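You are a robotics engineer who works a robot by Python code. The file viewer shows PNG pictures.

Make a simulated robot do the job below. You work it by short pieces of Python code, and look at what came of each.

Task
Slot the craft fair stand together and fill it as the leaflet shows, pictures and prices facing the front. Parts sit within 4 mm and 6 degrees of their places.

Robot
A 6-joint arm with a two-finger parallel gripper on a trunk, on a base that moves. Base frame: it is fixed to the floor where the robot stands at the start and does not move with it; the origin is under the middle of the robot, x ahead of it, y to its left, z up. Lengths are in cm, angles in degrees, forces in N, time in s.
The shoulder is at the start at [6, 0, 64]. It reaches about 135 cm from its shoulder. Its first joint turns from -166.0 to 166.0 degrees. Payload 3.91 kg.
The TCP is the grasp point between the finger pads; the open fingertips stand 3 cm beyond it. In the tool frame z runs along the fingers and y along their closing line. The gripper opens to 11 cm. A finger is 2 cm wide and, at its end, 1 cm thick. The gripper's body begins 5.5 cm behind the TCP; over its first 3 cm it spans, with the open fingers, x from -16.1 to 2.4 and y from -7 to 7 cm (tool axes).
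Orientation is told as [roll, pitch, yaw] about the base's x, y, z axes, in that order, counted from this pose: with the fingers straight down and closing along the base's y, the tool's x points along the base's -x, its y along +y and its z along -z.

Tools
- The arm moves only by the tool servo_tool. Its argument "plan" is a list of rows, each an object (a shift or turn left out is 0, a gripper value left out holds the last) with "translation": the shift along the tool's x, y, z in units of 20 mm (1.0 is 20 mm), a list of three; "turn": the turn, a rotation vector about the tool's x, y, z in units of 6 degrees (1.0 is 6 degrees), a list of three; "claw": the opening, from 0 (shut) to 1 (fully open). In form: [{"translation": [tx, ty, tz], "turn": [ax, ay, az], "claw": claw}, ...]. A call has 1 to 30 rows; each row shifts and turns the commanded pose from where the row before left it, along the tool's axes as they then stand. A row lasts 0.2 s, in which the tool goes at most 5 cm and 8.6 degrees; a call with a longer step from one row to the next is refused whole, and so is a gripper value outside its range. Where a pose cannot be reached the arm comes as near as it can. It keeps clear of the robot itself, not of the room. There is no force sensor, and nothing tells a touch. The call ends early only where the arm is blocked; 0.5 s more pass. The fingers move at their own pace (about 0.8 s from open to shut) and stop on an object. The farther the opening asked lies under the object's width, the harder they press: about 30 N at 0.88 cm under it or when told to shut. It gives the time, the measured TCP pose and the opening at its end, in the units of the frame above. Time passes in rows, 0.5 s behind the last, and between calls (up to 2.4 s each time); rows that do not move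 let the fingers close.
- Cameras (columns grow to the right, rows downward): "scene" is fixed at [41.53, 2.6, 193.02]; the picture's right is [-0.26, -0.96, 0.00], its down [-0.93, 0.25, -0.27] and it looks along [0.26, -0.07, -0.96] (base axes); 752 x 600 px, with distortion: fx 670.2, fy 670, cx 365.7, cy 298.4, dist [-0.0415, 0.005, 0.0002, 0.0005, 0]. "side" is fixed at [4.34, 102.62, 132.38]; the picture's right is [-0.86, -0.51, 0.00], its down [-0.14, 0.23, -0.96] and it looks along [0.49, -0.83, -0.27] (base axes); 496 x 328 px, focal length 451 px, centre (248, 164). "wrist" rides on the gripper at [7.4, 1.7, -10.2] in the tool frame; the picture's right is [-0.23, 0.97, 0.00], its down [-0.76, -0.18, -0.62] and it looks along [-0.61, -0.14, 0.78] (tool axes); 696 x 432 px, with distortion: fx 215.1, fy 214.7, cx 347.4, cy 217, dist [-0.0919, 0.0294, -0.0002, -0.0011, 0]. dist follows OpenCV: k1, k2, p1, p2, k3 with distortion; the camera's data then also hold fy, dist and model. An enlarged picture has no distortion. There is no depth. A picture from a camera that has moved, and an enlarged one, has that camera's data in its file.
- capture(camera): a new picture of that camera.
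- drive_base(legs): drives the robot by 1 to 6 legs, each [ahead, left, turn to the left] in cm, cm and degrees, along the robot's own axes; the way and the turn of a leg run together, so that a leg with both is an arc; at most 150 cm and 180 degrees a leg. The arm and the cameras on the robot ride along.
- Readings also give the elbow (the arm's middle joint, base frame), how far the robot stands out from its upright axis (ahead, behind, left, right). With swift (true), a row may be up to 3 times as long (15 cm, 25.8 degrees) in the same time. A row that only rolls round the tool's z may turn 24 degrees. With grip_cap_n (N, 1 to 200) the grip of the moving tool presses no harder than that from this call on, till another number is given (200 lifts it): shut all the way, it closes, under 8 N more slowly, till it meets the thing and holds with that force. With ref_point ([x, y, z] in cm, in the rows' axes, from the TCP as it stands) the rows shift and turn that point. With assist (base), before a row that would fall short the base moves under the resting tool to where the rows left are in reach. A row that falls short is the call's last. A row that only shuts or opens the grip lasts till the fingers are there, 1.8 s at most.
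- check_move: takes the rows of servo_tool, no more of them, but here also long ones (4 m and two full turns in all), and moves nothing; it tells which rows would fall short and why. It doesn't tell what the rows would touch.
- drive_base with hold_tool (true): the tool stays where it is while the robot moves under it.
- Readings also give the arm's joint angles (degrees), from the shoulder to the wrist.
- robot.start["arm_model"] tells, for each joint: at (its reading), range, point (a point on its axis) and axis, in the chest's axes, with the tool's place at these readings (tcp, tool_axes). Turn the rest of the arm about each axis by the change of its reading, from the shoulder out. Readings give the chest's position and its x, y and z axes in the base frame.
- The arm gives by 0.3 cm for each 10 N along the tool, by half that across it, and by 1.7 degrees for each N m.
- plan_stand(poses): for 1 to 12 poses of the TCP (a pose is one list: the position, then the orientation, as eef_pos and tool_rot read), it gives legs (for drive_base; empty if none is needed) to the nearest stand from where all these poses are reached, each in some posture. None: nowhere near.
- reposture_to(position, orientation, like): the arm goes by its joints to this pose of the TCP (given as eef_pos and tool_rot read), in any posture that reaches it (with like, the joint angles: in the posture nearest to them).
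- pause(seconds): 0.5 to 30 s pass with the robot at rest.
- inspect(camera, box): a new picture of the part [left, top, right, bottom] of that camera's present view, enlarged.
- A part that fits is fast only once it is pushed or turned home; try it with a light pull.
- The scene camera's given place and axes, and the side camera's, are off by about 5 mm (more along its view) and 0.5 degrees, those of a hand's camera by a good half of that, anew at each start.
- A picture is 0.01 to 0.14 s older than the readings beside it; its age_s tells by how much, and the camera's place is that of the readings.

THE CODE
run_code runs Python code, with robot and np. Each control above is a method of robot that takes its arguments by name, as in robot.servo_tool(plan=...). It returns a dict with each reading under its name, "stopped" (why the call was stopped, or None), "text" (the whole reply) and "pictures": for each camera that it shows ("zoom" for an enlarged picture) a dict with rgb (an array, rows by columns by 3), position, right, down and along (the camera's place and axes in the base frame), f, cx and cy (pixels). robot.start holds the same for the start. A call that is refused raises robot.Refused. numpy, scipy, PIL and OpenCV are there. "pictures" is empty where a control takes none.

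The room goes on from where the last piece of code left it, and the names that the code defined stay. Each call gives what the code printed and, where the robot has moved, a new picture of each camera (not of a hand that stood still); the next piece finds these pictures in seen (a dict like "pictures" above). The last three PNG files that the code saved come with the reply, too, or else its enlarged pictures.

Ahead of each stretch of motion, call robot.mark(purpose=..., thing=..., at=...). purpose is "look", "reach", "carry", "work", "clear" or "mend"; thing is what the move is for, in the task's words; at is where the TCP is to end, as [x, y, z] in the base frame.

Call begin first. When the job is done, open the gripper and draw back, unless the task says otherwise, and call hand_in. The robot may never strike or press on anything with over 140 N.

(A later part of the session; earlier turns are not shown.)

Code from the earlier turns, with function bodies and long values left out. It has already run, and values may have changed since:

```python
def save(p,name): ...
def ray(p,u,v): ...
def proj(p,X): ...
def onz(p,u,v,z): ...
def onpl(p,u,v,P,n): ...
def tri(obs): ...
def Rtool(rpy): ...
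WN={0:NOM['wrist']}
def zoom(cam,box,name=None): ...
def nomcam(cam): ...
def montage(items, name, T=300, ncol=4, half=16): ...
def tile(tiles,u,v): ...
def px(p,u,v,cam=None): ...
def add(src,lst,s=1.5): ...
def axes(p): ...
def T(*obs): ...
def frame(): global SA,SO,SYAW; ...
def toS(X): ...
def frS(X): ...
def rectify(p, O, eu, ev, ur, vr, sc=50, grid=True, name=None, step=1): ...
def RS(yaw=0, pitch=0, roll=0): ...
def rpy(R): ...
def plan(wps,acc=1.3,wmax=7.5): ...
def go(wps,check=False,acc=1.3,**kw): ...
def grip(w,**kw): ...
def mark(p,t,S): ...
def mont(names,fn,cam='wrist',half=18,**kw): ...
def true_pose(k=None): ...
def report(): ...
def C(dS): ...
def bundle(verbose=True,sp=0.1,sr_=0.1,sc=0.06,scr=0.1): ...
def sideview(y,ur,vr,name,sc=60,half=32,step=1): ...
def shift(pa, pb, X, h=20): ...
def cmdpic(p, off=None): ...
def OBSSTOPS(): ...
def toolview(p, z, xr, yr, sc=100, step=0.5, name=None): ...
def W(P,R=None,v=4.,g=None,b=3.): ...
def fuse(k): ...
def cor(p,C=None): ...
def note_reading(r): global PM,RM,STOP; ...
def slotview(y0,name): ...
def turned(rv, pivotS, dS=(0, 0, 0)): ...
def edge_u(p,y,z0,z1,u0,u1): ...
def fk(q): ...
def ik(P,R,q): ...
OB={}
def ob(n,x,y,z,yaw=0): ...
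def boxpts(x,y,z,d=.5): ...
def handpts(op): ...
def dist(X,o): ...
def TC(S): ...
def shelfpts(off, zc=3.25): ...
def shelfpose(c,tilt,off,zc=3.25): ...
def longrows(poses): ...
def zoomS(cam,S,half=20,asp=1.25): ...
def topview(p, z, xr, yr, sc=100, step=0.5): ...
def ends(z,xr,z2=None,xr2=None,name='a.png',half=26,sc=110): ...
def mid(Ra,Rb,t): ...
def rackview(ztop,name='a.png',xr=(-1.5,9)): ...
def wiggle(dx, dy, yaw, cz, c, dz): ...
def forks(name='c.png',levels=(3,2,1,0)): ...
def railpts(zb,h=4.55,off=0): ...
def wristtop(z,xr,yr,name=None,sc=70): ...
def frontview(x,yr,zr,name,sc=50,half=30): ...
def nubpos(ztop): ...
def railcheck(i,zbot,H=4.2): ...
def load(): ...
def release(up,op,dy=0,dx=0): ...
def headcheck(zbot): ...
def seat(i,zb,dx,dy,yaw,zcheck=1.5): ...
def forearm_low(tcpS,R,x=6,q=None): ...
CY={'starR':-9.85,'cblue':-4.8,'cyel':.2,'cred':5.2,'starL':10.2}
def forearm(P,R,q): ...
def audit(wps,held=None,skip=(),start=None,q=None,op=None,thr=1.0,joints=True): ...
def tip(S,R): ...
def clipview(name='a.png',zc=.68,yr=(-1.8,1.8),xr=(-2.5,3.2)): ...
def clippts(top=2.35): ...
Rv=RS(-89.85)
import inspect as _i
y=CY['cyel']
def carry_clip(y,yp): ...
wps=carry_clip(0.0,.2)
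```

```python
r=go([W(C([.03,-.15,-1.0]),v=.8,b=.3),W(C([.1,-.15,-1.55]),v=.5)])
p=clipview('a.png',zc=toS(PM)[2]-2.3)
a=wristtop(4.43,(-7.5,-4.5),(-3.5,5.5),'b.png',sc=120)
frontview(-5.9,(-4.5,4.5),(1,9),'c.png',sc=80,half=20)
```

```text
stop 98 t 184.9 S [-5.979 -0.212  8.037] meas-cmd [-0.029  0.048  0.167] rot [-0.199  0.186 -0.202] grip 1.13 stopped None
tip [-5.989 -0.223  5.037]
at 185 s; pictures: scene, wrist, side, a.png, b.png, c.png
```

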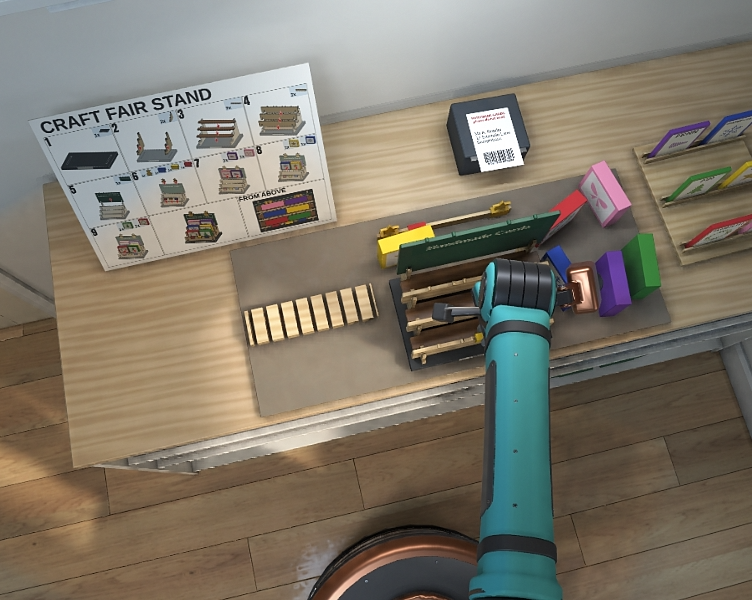

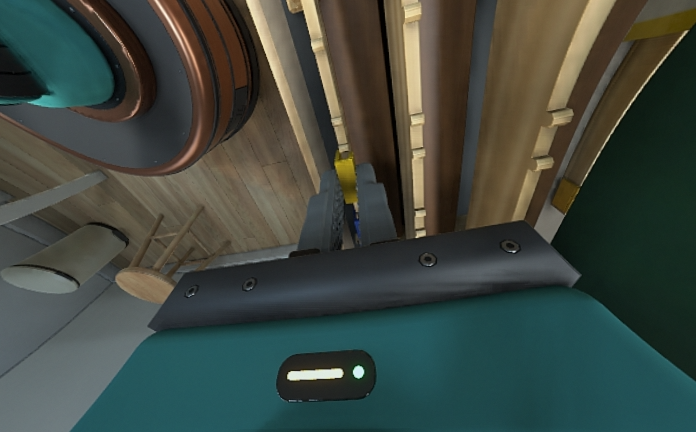

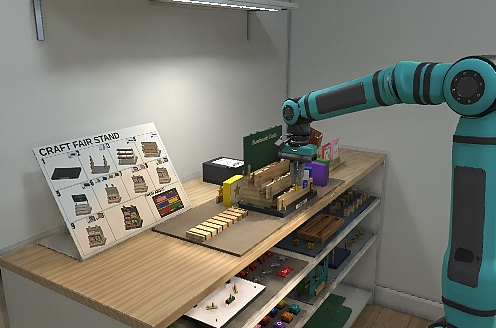

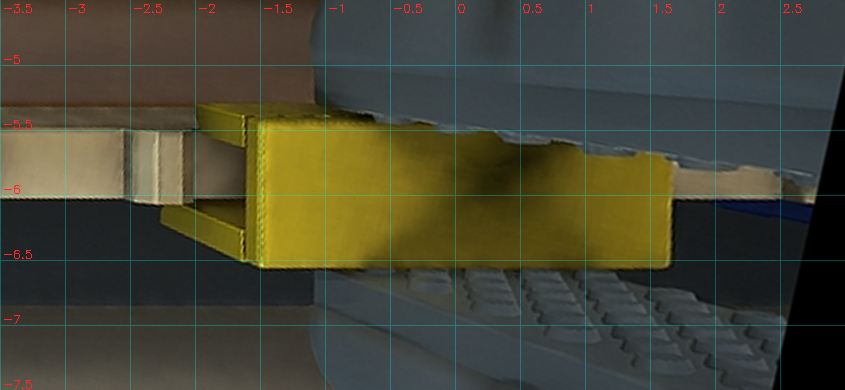

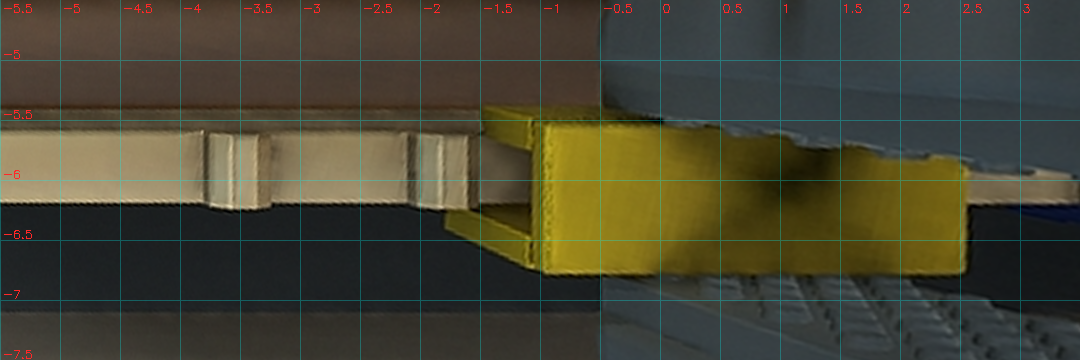

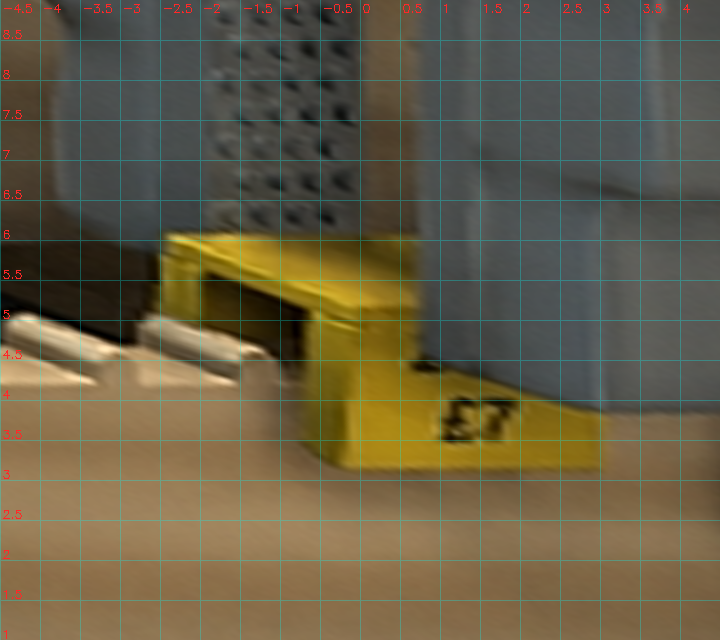

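```python
mark('work','yellow price clip',[-5.92,-.2,7.05])
r=go([W(C([.09,0,-.3]),v=.4,b=.1),W(C([.09,0,-1.3]),v=.4)]);print(load())
p=clipview('a.png',zc=4.72)
frontview(-5.9,(-8,4.5),(1,8),'c.png',sc=80,half=20)
```

```text
stop 99 t 185.9 S [-5.968 -0.094  7.011] meas-cmd [-0.108  0.166  0.441] rot [-0.106  0.191 -0.193] grip 1.13 stopped None
(np.float64(0.31146006357413114), array([-0.106,  0.191, -0.193]))
tip [-5.978 -0.099  4.011]
at 186 s; pictures: scene, wrist, side, a.png, c.png
```

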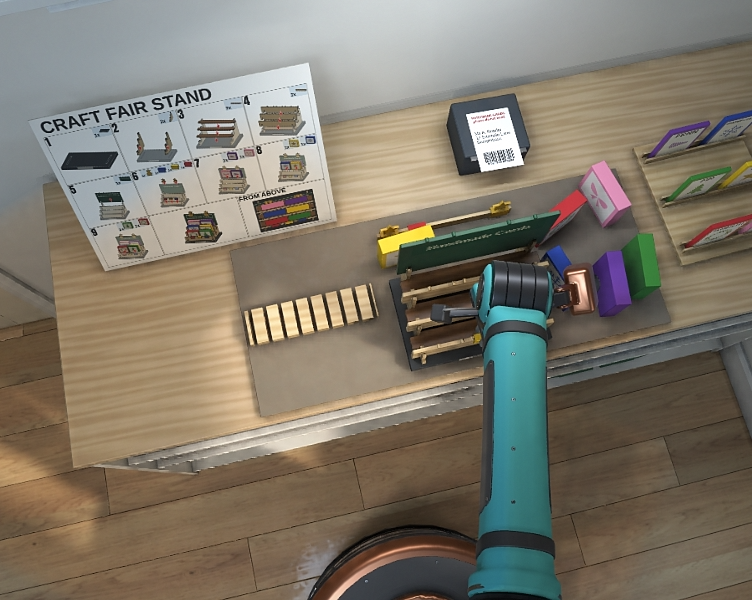

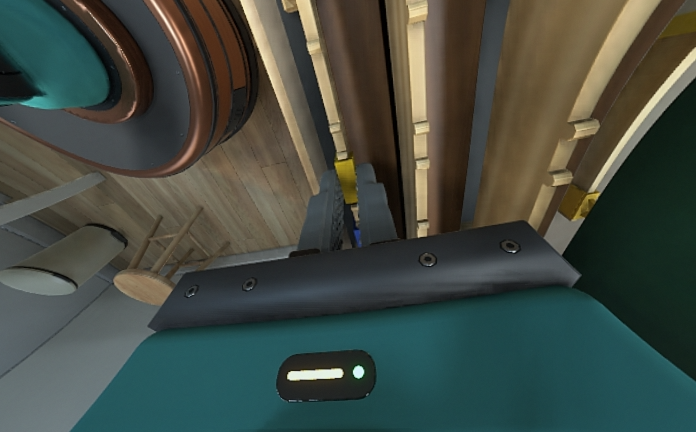

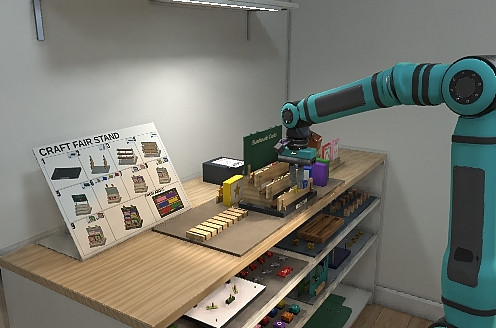

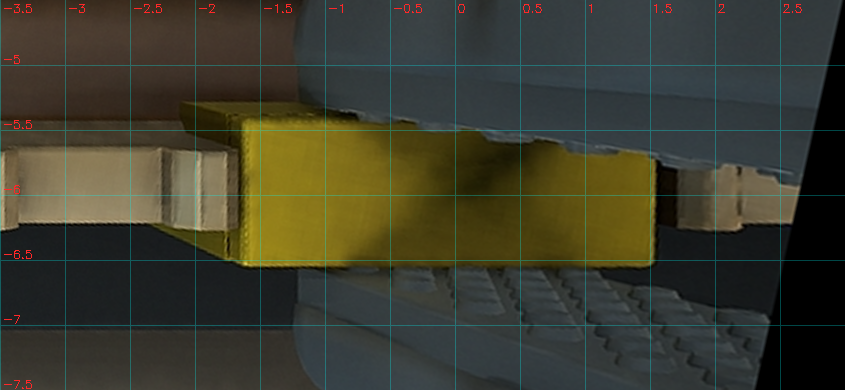

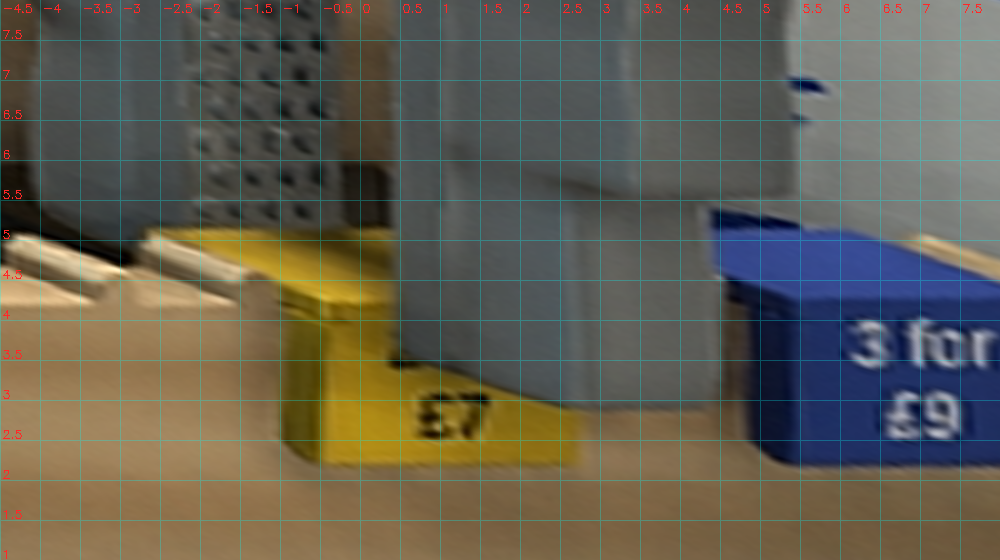

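```python
print(WN[94].keys())
ims=[]
for s in(94,96):
    p=dict(WN[s],cam='wrist',stop=s)
    try:
        ims.append(topview(p,6.16,(10.5,15),(2.5,9),sc=100)); ims.append(topview(p,.68,(15,17.5),(2,12.5),sc=100))
    except Exception as e: print(e)
print([i.shape for i in ims])
def stack(ims):
    w=max(i.shape[1] for i in ims);return np.vstack([np.pad(i,((0,4),(0,w-i.shape[1]),(0,0))) for i in ims])
save(stack(ims[:2]),'a.png');save(stack(ims[2:]),'b.png');print(OB['yellow'])
```

```text
dict_keys(['position', 'right', 'down', 'along', 'f', 'cx', 'cy', 'fy', 'dist', 'model', 'age_s'])
'rgb'
'rgb'
[]
Traceback (most recent call last):
  File "code108", line 11, in <module>
    save(stack(ims[:2]),'a.png');save(stack(ims[2:]),'b.png');print(OB['yellow'])
         ~~~~~^^^^^^^^^
  File "code108", line 10, in stack
    w=max(i.shape[1] for i in ims);return np.vstack([np.pad(i,((0,4),(0,w-i.shape[1]),(0,0))) for i in ims])
ValueError: max() iterable argument is empty
at 186 s; pictures: none, as the robot has not moved
```

```python
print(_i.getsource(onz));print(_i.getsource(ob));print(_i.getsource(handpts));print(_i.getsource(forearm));print(OB['yellow'],OB['header'])
for s,pts in((94,[(231,174),(277,161),(191,0),(311,119)]),(96,[(208,195),(252,182),(140,0),(304,128)])):
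    p=cor(dict(WN[s],cam='wrist',stop=s))
    print(s,[toS(onz(p,uv,SO[2]+(6.16 if k<3 else -1.78))).round(2) for k,uv in enumerate(pts)])
```

```text
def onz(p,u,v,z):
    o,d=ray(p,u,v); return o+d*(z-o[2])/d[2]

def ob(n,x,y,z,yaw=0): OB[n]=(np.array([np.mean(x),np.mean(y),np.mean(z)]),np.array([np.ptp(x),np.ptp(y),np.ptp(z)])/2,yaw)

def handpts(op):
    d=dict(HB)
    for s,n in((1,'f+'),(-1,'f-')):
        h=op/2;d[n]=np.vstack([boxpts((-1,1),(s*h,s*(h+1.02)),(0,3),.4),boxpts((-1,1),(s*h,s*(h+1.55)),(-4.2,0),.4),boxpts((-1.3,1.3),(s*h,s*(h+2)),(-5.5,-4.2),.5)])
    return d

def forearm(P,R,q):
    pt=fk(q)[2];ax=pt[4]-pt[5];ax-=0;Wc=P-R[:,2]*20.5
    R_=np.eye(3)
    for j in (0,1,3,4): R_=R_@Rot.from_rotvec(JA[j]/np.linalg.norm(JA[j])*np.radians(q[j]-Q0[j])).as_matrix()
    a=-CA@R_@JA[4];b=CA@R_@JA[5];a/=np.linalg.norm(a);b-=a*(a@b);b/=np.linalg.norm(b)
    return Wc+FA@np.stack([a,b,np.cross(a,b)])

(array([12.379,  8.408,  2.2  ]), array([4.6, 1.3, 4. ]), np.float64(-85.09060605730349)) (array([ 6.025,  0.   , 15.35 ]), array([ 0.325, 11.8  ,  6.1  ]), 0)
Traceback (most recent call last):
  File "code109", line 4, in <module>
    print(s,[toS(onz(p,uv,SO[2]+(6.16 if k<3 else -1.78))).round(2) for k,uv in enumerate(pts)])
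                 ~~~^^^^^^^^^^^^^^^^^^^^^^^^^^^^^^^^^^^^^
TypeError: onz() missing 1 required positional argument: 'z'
at 186 s; pictures: none, as the robot has not moved
```

```python
for s,pts in((94,[(231,174),(277,161),(191,0),(311,119)]),(96,[(208,195),(252,182),(140,0),(304,128)])):
    p=cor(dict(WN[s],cam='wrist',stop=s))
    print(s,[toS(onz(p,*uv,SO[2]+(6.16 if k<3 else -1.78))).round(2) for k,uv in enumerate(pts)])
ob('pyel',(-6.52,-5.35),(-1.6,1.65),(2.6,4.73))
y=5.4;Rc7=RS(-89.85,6.5)
wps=[W(C([0,0,3.35]),v=1.5,b=.5),W(TC([-3,1,29]),b=5),W(TC([15,y,29]),b=4),W(TC([17.6,y,24]),Rc7,b=2),W(tip([16.7,y,2],Rc7),v=3)]
st,q=audit(wps,thr=1.2,op=1.6)
_=audit([W(tip([16.25,y,1],Rc7),v=1,b=.2),W(tip([16.2,y,0],Rc7),v=1)],start=st,q=q,op=1.6,thr=1.2)
```

```text
94 [array([11.41,  3.69,  6.16]), array([14.01,  3.85,  6.16]), array([13.57,  9.45,  6.16]), array([13.71,  3.63, -1.78])]
96 [array([11.58,  3.81,  6.16]), array([13.87,  4.01,  6.16]), array([13.63,  9.25,  6.16]), array([13.74,  3.64, -1.78])]
22 rows; near: [('f-/pyel', 0.07, 1.0), ('f-/rail0', 0.29, 1.0), ('f+/pyel', 0.36, 1.0), ('f-/yellow', 0.68, 22.0), ('f+/rail0', 0.71, 1.0), ('f+/rail1', 1.14, 1.0)]
  q end [13. 22.  0. 82. -1. 82. 80.] min [12. -1.  0. 62. -1. 71. 69.] max [ 23.  22.   0. 109.   0. 102.  80.] maxstep [2. 4. 0. 5. 1. 4. 2.]
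3 rows; near: [('f-/cred', 0.16, 2.7), ('f-/yellow', 0.18, 3.0), ('f+/cred', 0.21, 3.0), ('f-/bar', 0.45, 3.0), ('f+/bar', 0.49, 3.0), ('forearm/hnub3', 0.82, 3.0), ('forearm/hnub2', 1.0, 3.0), ('forearm/header', 1.09, 3.0)]
  q end [13. 22.  0. 85. -1. 80. 79.] min [13. 22.  0. 82. -1. 80. 79.] max [13. 22.  0. 85. -1. 82. 80.] maxstep [0. 0. 0. 1. 0. 1. 0.]
at 186 s; pictures: none, as the robot has not moved
```

```python
mark('clear','yellow price clip',[-5.95,-.1,11])
r=release(.3,1.65)
mark('reach','red price clip',[16.55,y,3.0])
wps[0]=W(C([0,0,3]),v=1.5,b=.5)
r=go(wps)
p=clipview('a.png',zc=.68)
a=wristtop(6.16,(12,18),(2.5,9),'b.png',sc=100)
```

```text
stop 100 t 186.7 S [-5.864 -0.146  6.906] meas-cmd [-0.004  0.114  0.036] rot [-0.12   0.084 -0.229] grip 1.64 stopped None
stop 101 t 191.4 S [16.963  5.348  4.887] meas-cmd [-0.007  0.058  0.037] rot [ 0.055 -0.229 -0.191] grip 1.64 stopped None
tip [16.635  5.352  1.905]
at 191 s; pictures: scene, wrist, side, a.png, b.png
```

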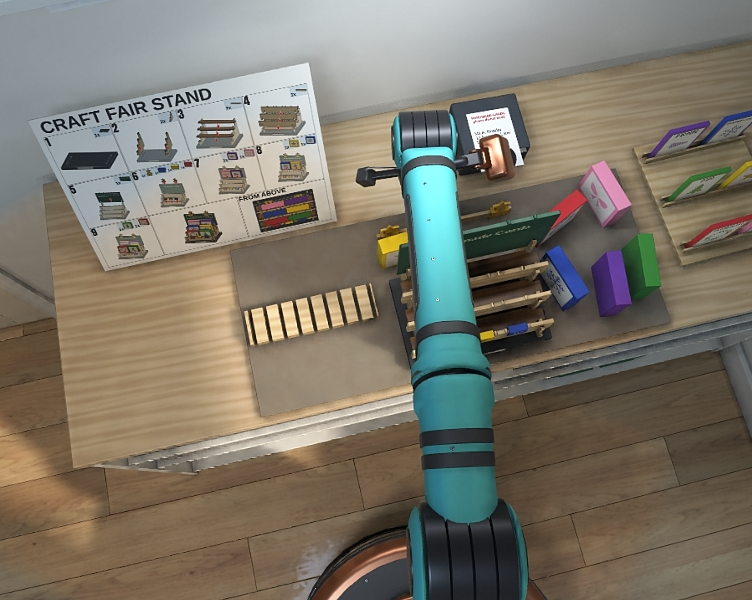

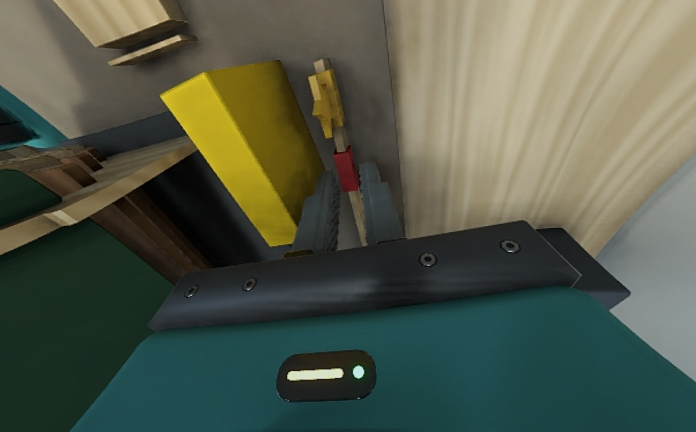

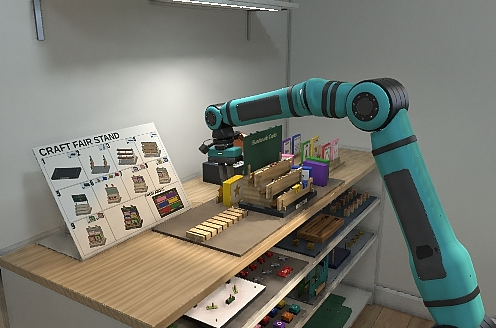

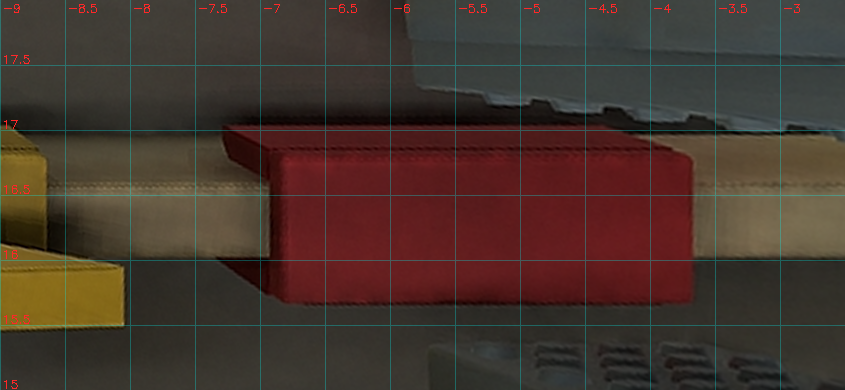

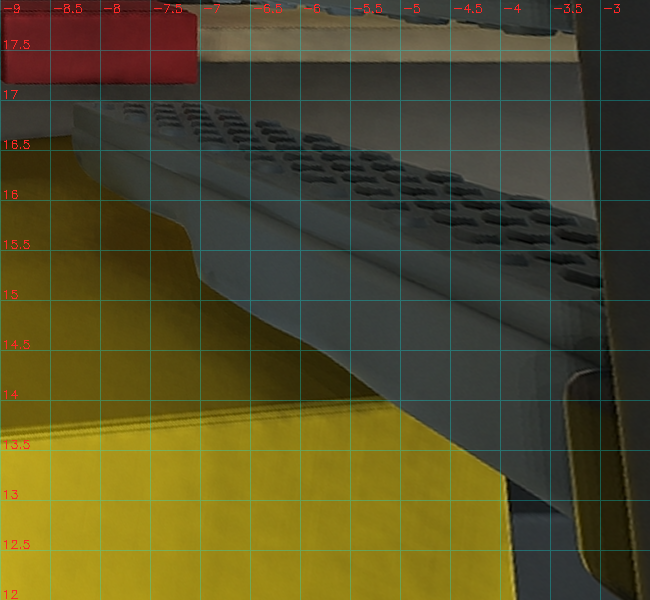

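```python
r=go([W(C([-.33,-.1,-.95]),v=.8,b=.2),W(C([-.36,-.1,-1.9]),v=.7)])
r=grip(0,grip_cap_n=15)
p=clipview('a.png',zc=.68)
del OB['cred']
wps=[W(C([0,0,3.4]),v=1.1,b=0),W(TC([15.5,5.3,29]),Rv,b=4),W(TC([-3,5.5,29]),b=5),W(TC([-5.93,5.5,14]),b=2),W(TC([-5.95,5.5,9.55]),v=2)]
_=audit(wps,held=(clippts(),1.16),thr=1.0)
```

```text
stop 102 t 192.4 S [16.612  5.305  3.123] meas-cmd [0.002 0.115 0.173] rot [ 0.045 -0.208 -0.201] grip 1.64 stopped None
stop 103 t 193.2 S [16.529  5.243  3.134] meas-cmd [-0.081  0.053  0.183] rot [ 0.108 -0.02  -0.182] grip 1.15 stopped None
tip [16.19   5.25   0.153]
21 rows; near: [('held/bar', -0.11, 0.0), ('f-/bar', 0.13, 0.0), ('held/rail0', 0.3, 21.0), ('f+/bar', 0.41, 0.0), ('held/mat', 0.48, 0.0), ('f-/yellow', 0.53, 2.7), ('forearm/hnub3', 0.92, 0.0)]
  q end [ 17.  -2.   0. 109.   0.  74.  75.] min [13. -3.  0. 65. -1. 74. 75.] max [ 17.  22.   0. 109.   0.  98.  79.] maxstep [1. 4. 0. 6. 0. 4. 1.]
at 193 s; pictures: scene, wrist, side, a.png
```

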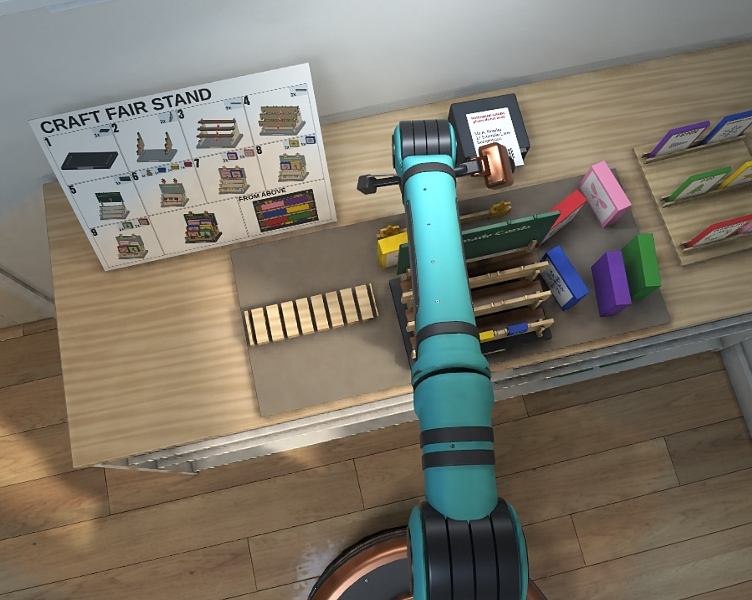

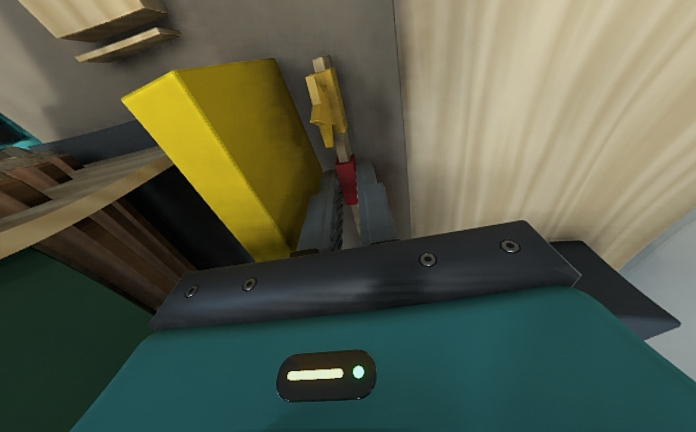

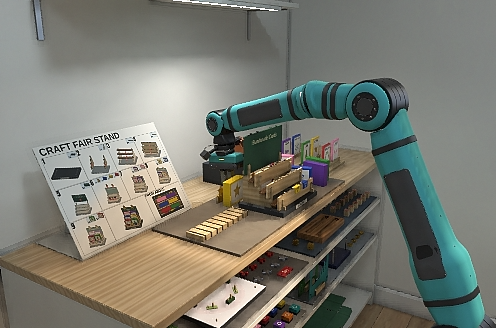

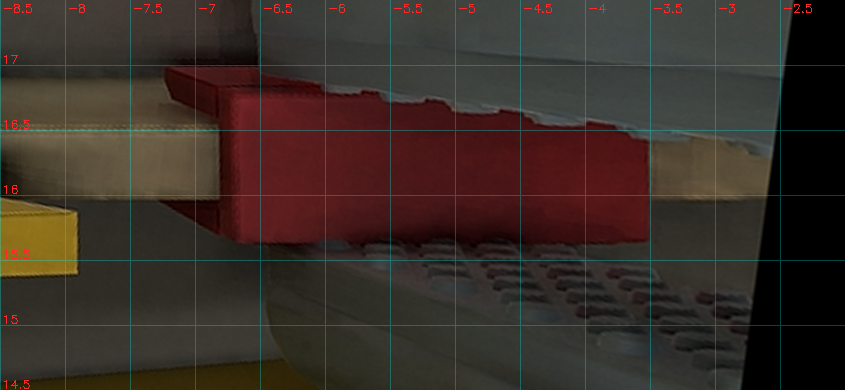

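```python
mark('carry','red price clip',[-5.95,5.72,7.2])
wps=[W(C([0,0,3.4]),v=1.1,b=0),W(TC([15.5,5.3,29]),Rv,b=4),W(TC([-3,5.7,29]),b=5),W(TC([-5.93,5.72,14]),b=2),W(TC([-5.95,5.72,9.7]),v=2)]
r=go(wps)
p=clipview('a.png',zc=toS(PM)[2]-2.44)
a=wristtop(4.43,(-7.5,-4.5),(2,11),'b.png',sc=120)
frontview(-5.9,(1,10),(1,9),'c.png',sc=80,half=20)
```

```text
stop 104 t 198.0 S [-5.998  5.765  9.809] meas-cmd [0.022 0.155 0.239] rot [ 0.04  -0.002 -0.158] grip 1.12 stopped None
tip [-5.998  5.768  6.809]
at 198 s; pictures: scene, wrist, side, a.png, b.png, c.png
```

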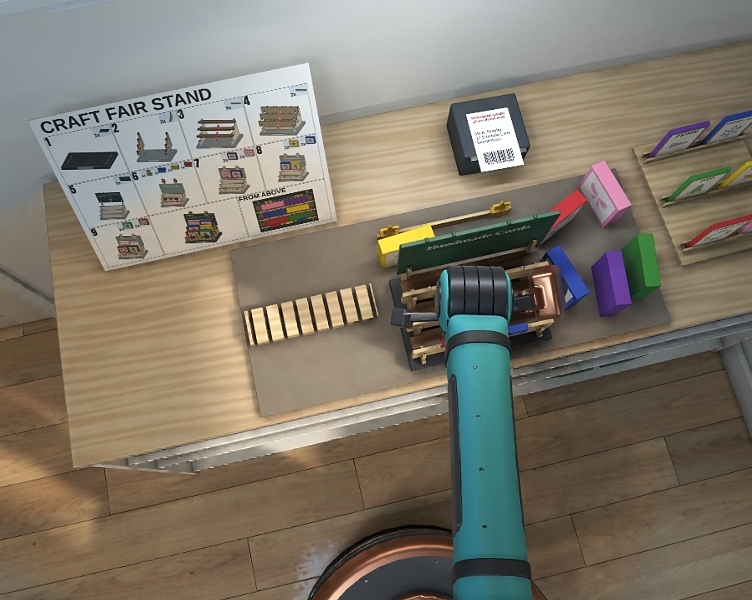

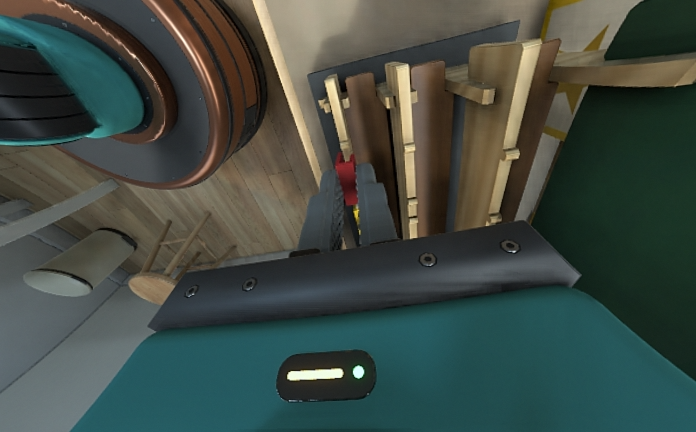

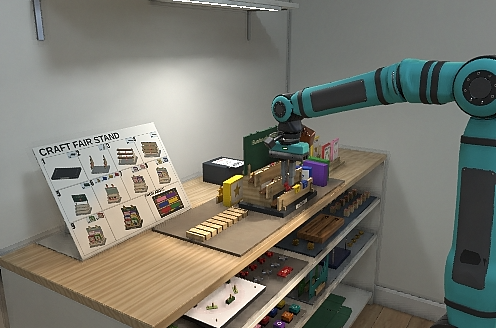

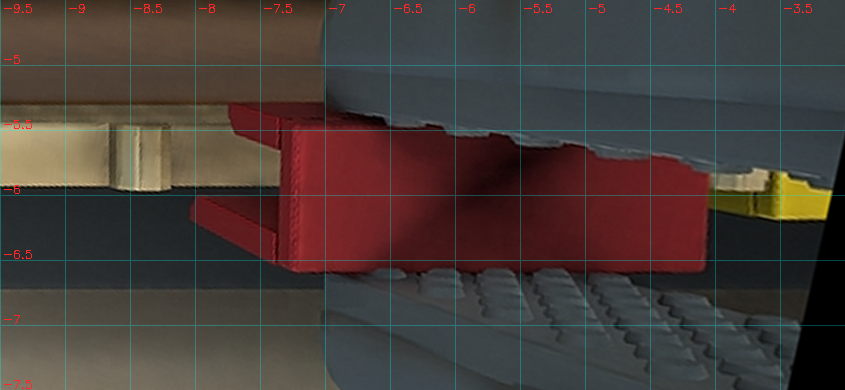

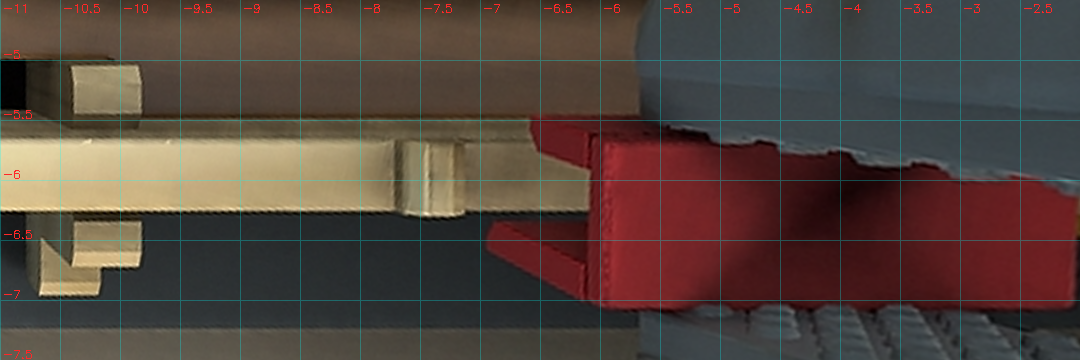

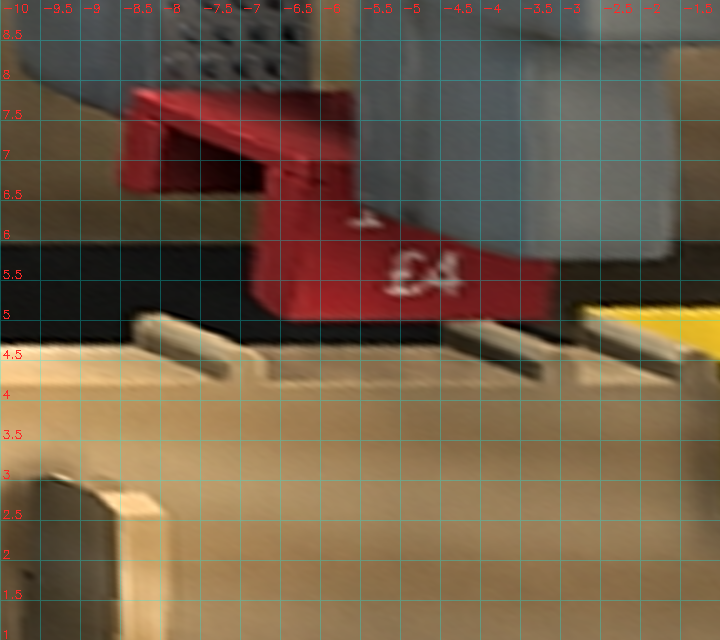

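```python
r=go([W(C([-.03,-.1,-1.0]),v=.8,b=.3),W(C([.04,-.1,-1.6]),v=.5)])
p=clipview('a.png',zc=toS(PM)[2]-2.4)
a=wristtop(4.43,(-7.5,-4.5),(2,11),'b.png',sc=120)
frontview(-5.9,(1,10),(1,9),'c.png',sc=80,half=20)
```

```text
stop 105 t 199.0 S [-6.05   5.711  8.149] meas-cmd [-0.07   0.201  0.179] rot [ 0.059  0.09  -0.168] grip 1.12 stopped None
tip [-6.055  5.714  5.149]
at 199 s; pictures: scene, wrist, side, a.png, b.png, c.png
```

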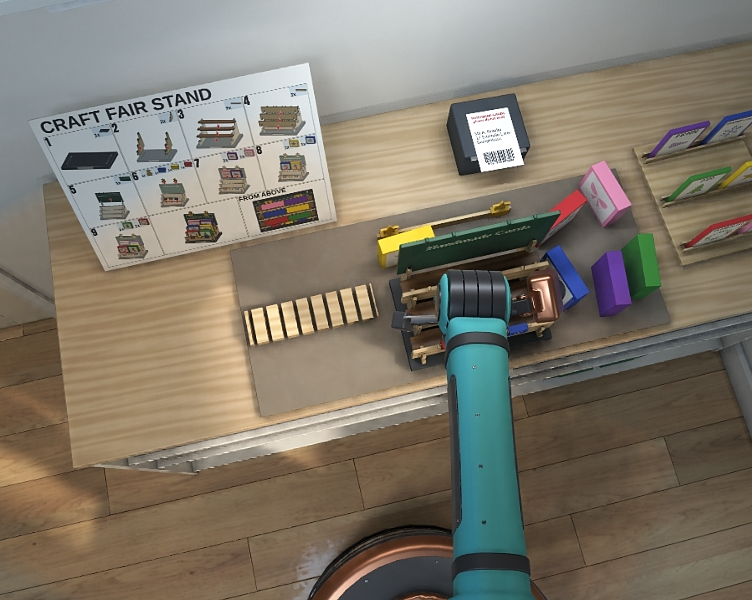

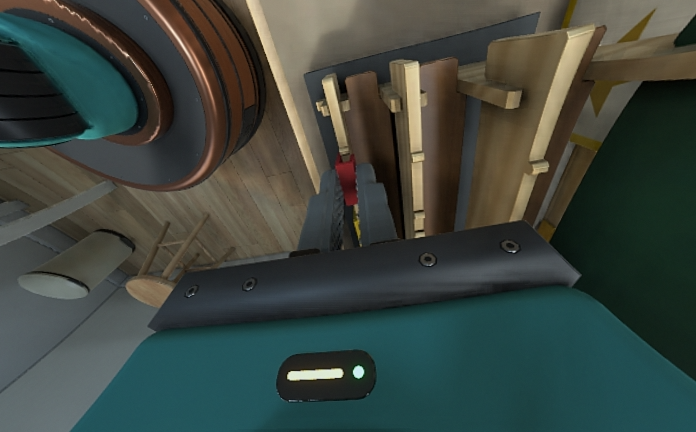

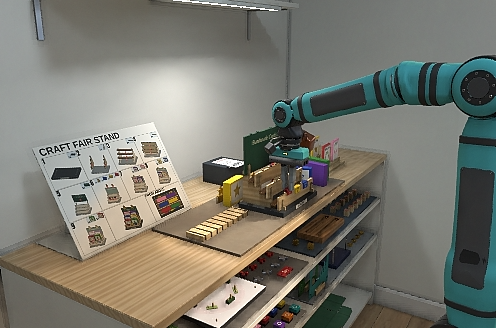

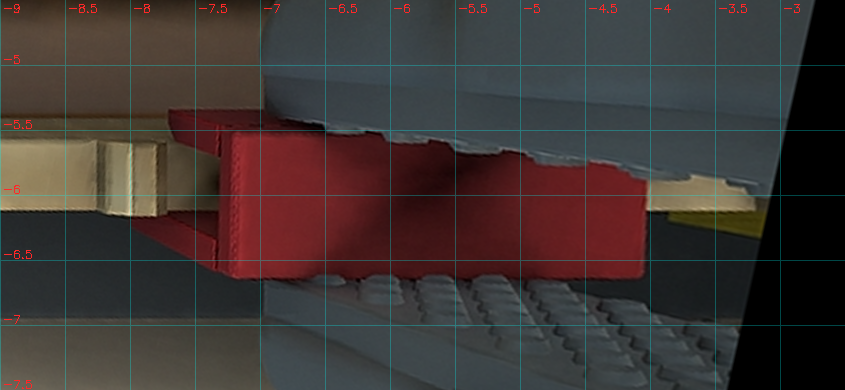

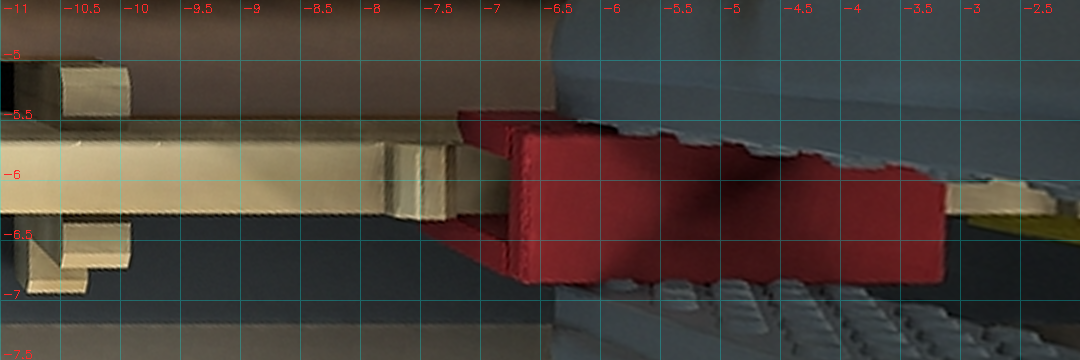

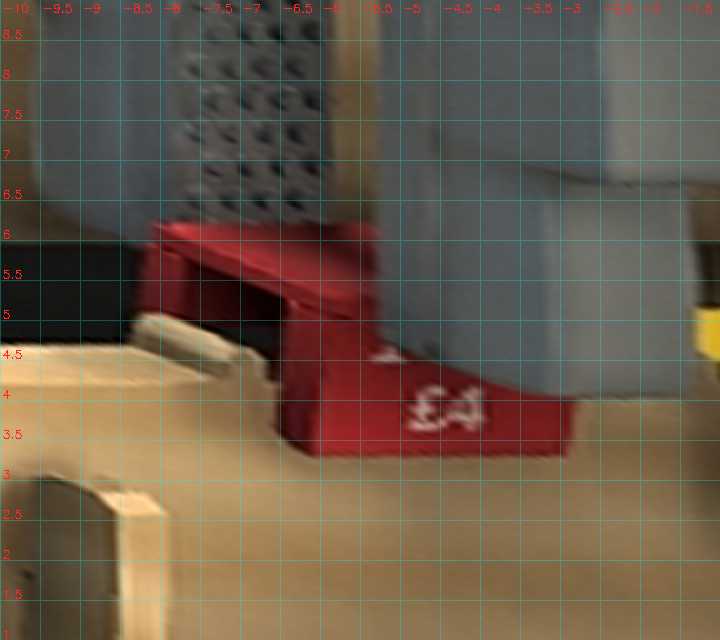

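```python
mark('work','red price clip',[-5.97,5.7,7.1])
r=go([W(C([.07,0,-.35]),v=.4,b=.1),W(C([.07,0,-1.4]),v=.4)]);print(load())
p=clipview('a.png',zc=4.72)
frontview(-5.9,(-9,9),(1,8),'b.png',sc=60,half=25)
print(OB['starR'],OB['starRp'],OB['starL'],OB['starLp'])
p=zoomS('scene',[16,0,1],half=45,asp=1.8);save(p['rgb'],'c.png')
```

```text
stop 106 t 200.0 S [-5.986  5.663  7.031] meas-cmd [-0.076  0.153  0.461] rot [ 0.012 -0.01  -0.116] grip 1.12 stopped None
(np.float64(0.33074545989899207), array([ 0.012, -0.01 , -0.116]))
tip [-5.986  5.663  4.031]
(array([16.2 , -9.85, -0.37]), array([0.58, 1.6 , 1.05]), 0) (array([16.2 , -9.85,  2.29]), array([0.2 , 1.7 , 1.61]), 0) (array([16.2 , 10.2 , -0.37]), array([0.58, 1.6 , 1.05]), 0) (array([16.2 , 10.2 ,  2.29]), array([0.2 , 1.7 , 1.61]), 0)
at 200 s; pictures: scene, wrist, side, a.png, b.png, c.png
```

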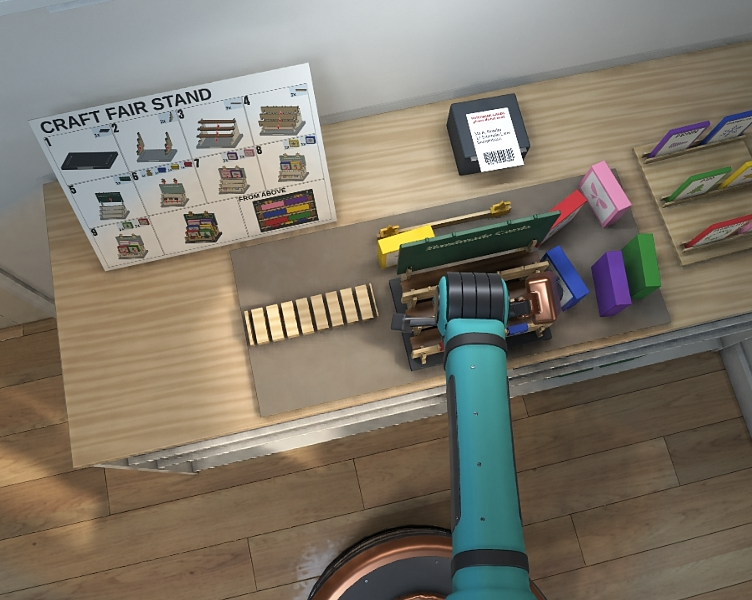

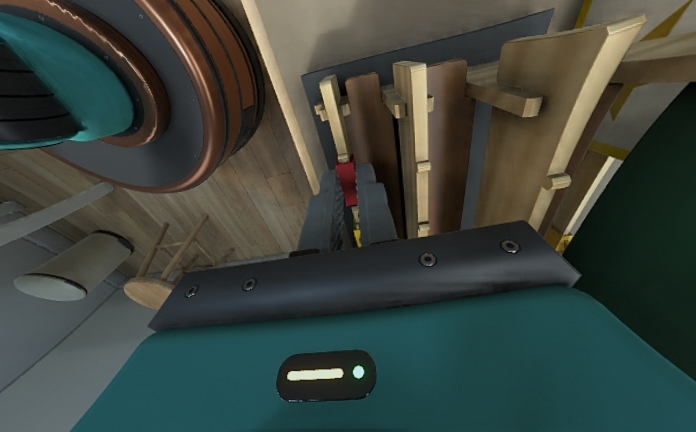

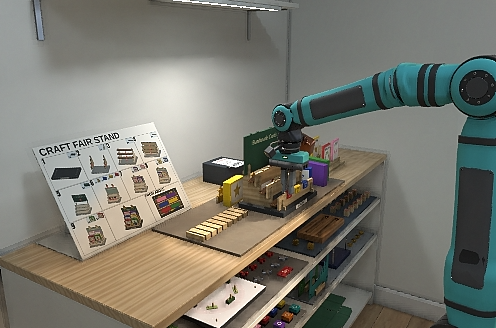

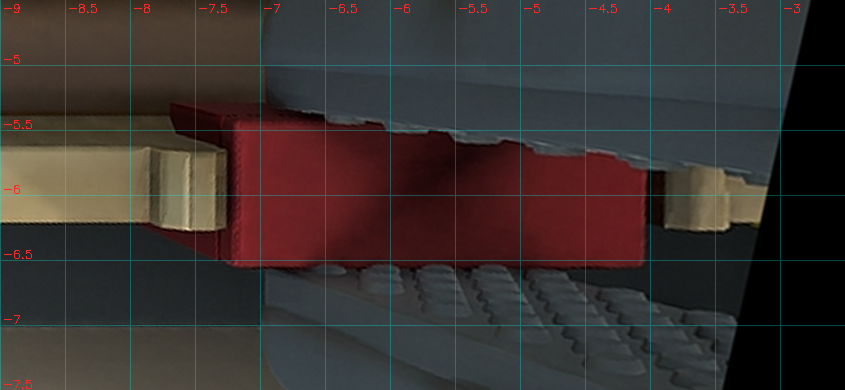

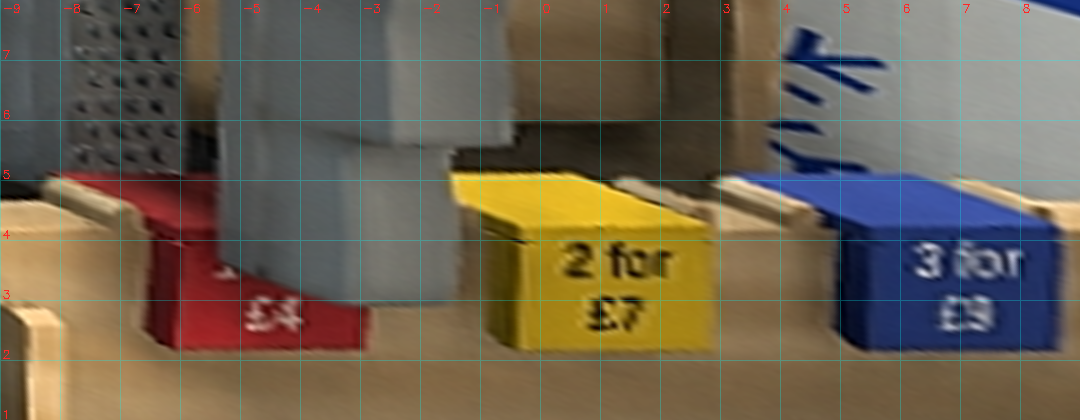

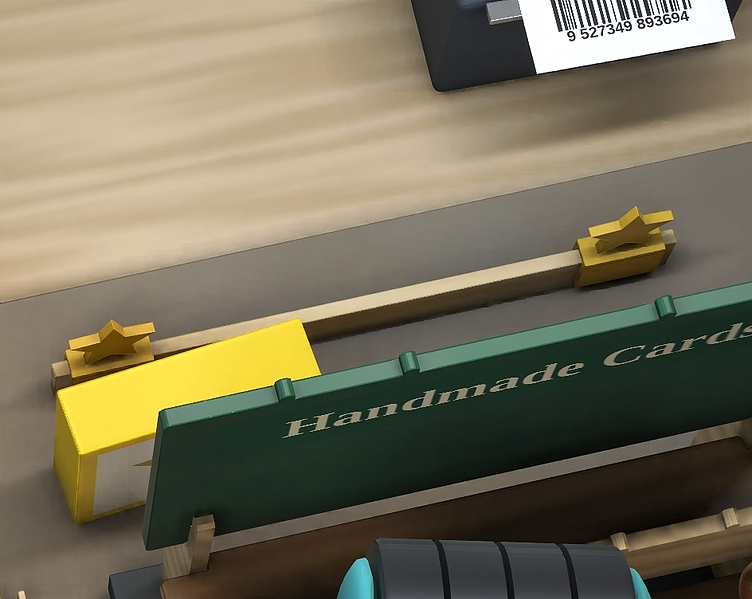

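```python
ob('pred',(-6.55,-5.35),(4.0,7.25),(2.6,4.73))
y=CY['starR'];Rs=RS(-89.85,1.5)
wps=[W(C([0,0,3.3]),v=1.5,b=.5),W(TC([-3,3,29]),b=5),W(TC([14.5,y+1,29]),b=4),W(TC([16.8,y,23]),Rs,b=2),W(tip([16.27,y,5],Rs),v=3.5,b=1),W(tip([16.25,y,1.2],Rs),v=2)]
st,q=audit(wps,thr=1.3,op=1.65)
```

```text
22 rows; near: [('f-/pred', 0.11, 0.0), ('f+/pred', 0.33, 0.0), ('f-/rail0', 0.36, 0.0), ('f-/starRp', 0.5, 22.0), ('f-/starR', 0.57, 22.0), ('f+/starR', 0.58, 22.0), ('f+/starRp', 0.67, 21.3), ('f+/rail0', 0.68, 0.0), ('f-/bar', 0.9, 22.0), ('f+/bar', 0.93, 22.0), ('forearm/hnub0', 1.06, 22.0), ('f+/rail1', 1.16, 0.0)]
  q end [23. 24.  0. 80. -1. 77. 69.] min [17. -2.  0. 58. -1. 71. 69.] max [ 23.  24.   0. 111.   0. 100.  75.] maxstep [1. 4. 0. 6. 0. 4. 1.]
at 200 s; pictures: none, as the robot has not moved
```

```python
mark('clear','red price clip',[-5.95,5.7,11])
r=release(.3,1.65)
mark('reach','right star clip',[16.3,y,4.2])
wps[0]=W(C([0,0,3]),v=1.5,b=.5)
r=go(wps)
p=clipview('a.png',zc=.68)
p=zoom('wrist',[305,120,395,230]);save(p['rgb'],'b.png')
```

```text
stop 107 t 200.8 S [-5.916  5.461  6.856] meas-cmd [-0.006 -0.049 -0.014] rot [ 0.181  0.1   -0.148] grip 1.65 stopped None
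stop 108 t 205.9 S [ 16.367 -10.      4.198] meas-cmd [ 0.108 -0.04   0.129] rot [-0.118 -0.015 -0.066] grip 1.65 stopped None
tip [ 16.289 -10.006   1.199]
at 206 s; pictures: scene, wrist, side, a.png, b.png
```

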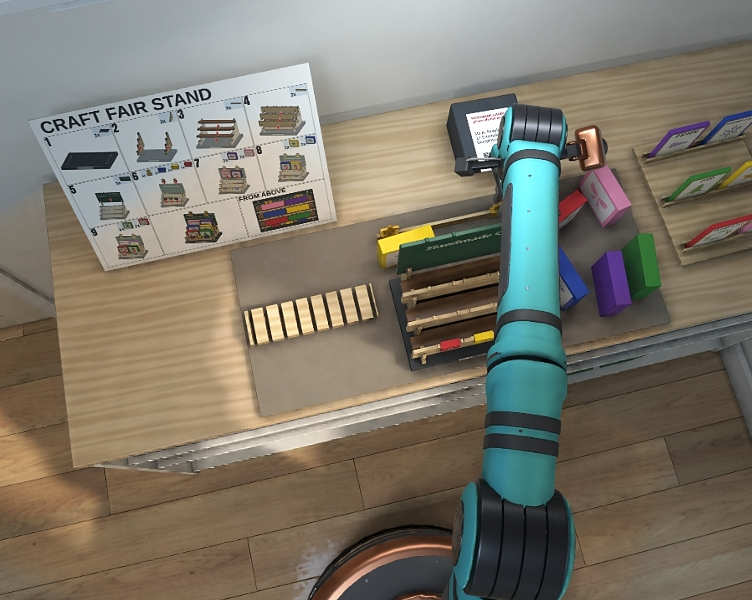

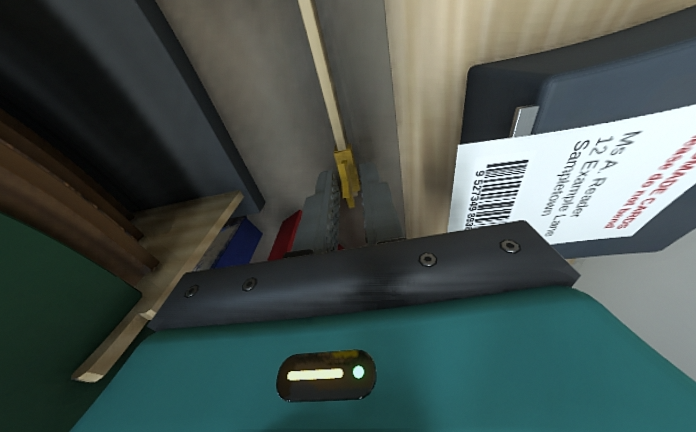

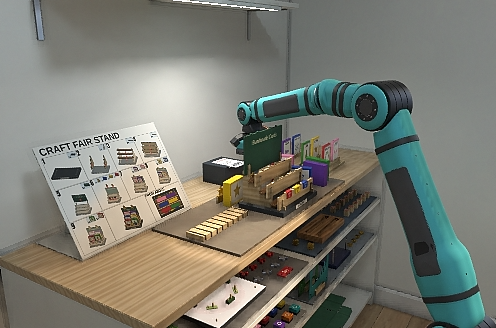

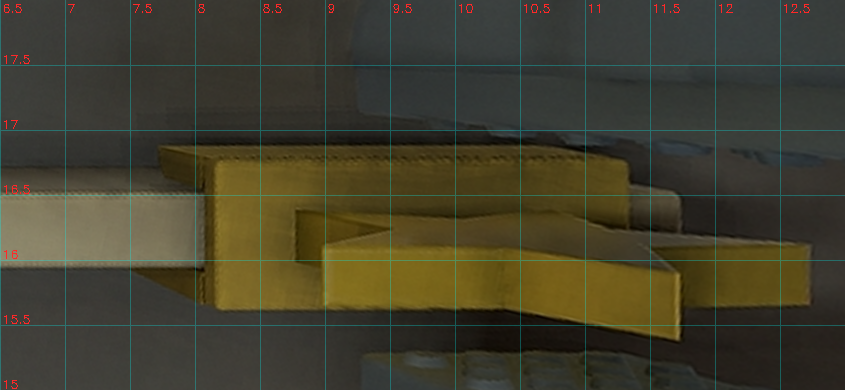

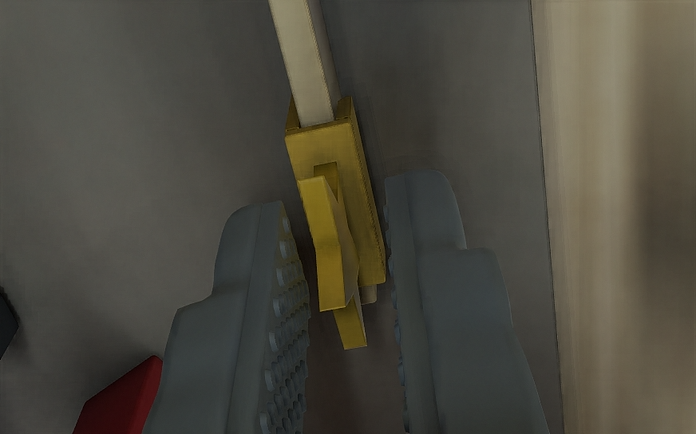

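```python
r=grip(0,grip_cap_n=15)
p=clipview('a.png',zc=.68)
del OB['starR'],OB['starRp']
wps=[W(C([0,0,2.4]),v=.9,b=0),W(TC([15,-9,29.8]),Rv,b=3),W(TC([6.2,-6.2,29.8]),b=1.2),W(TC([5.95,-6.2,27.9]),v=1.5)]
_=audit(wps,held=(clippts(3.5),.4),thr=1.0)
```

```text
stop 109 t 206.6 S [16.345 -9.956  4.292] meas-cmd [0.086 0.004 0.223] rot [ 0.008  0.105 -0.219] grip 0.34 stopped None
tip [16.261 -9.955  1.293]
14 rows; near: [('held/bar', 0.02, 0.0), ('held/mat', 0.39, 0.0), ('held/hnub0', 0.49, 14.0), ('held/hnub1', 0.58, 14.0), ('f+/bar', 0.74, 0.0), ('f-/bar', 0.76, 0.0), ('held/header', 0.86, 14.0)]
  q end [24. 12.  0. 72.  0. 96. 68.] min [23. 12.  0. 57. -1. 77. 68.] max [ 24.  24.   0.  80.   0. 101.  69.] maxstep [0. 4. 0. 6. 0. 4. 0.]
at 207 s; pictures: scene, wrist, side, a.png
```

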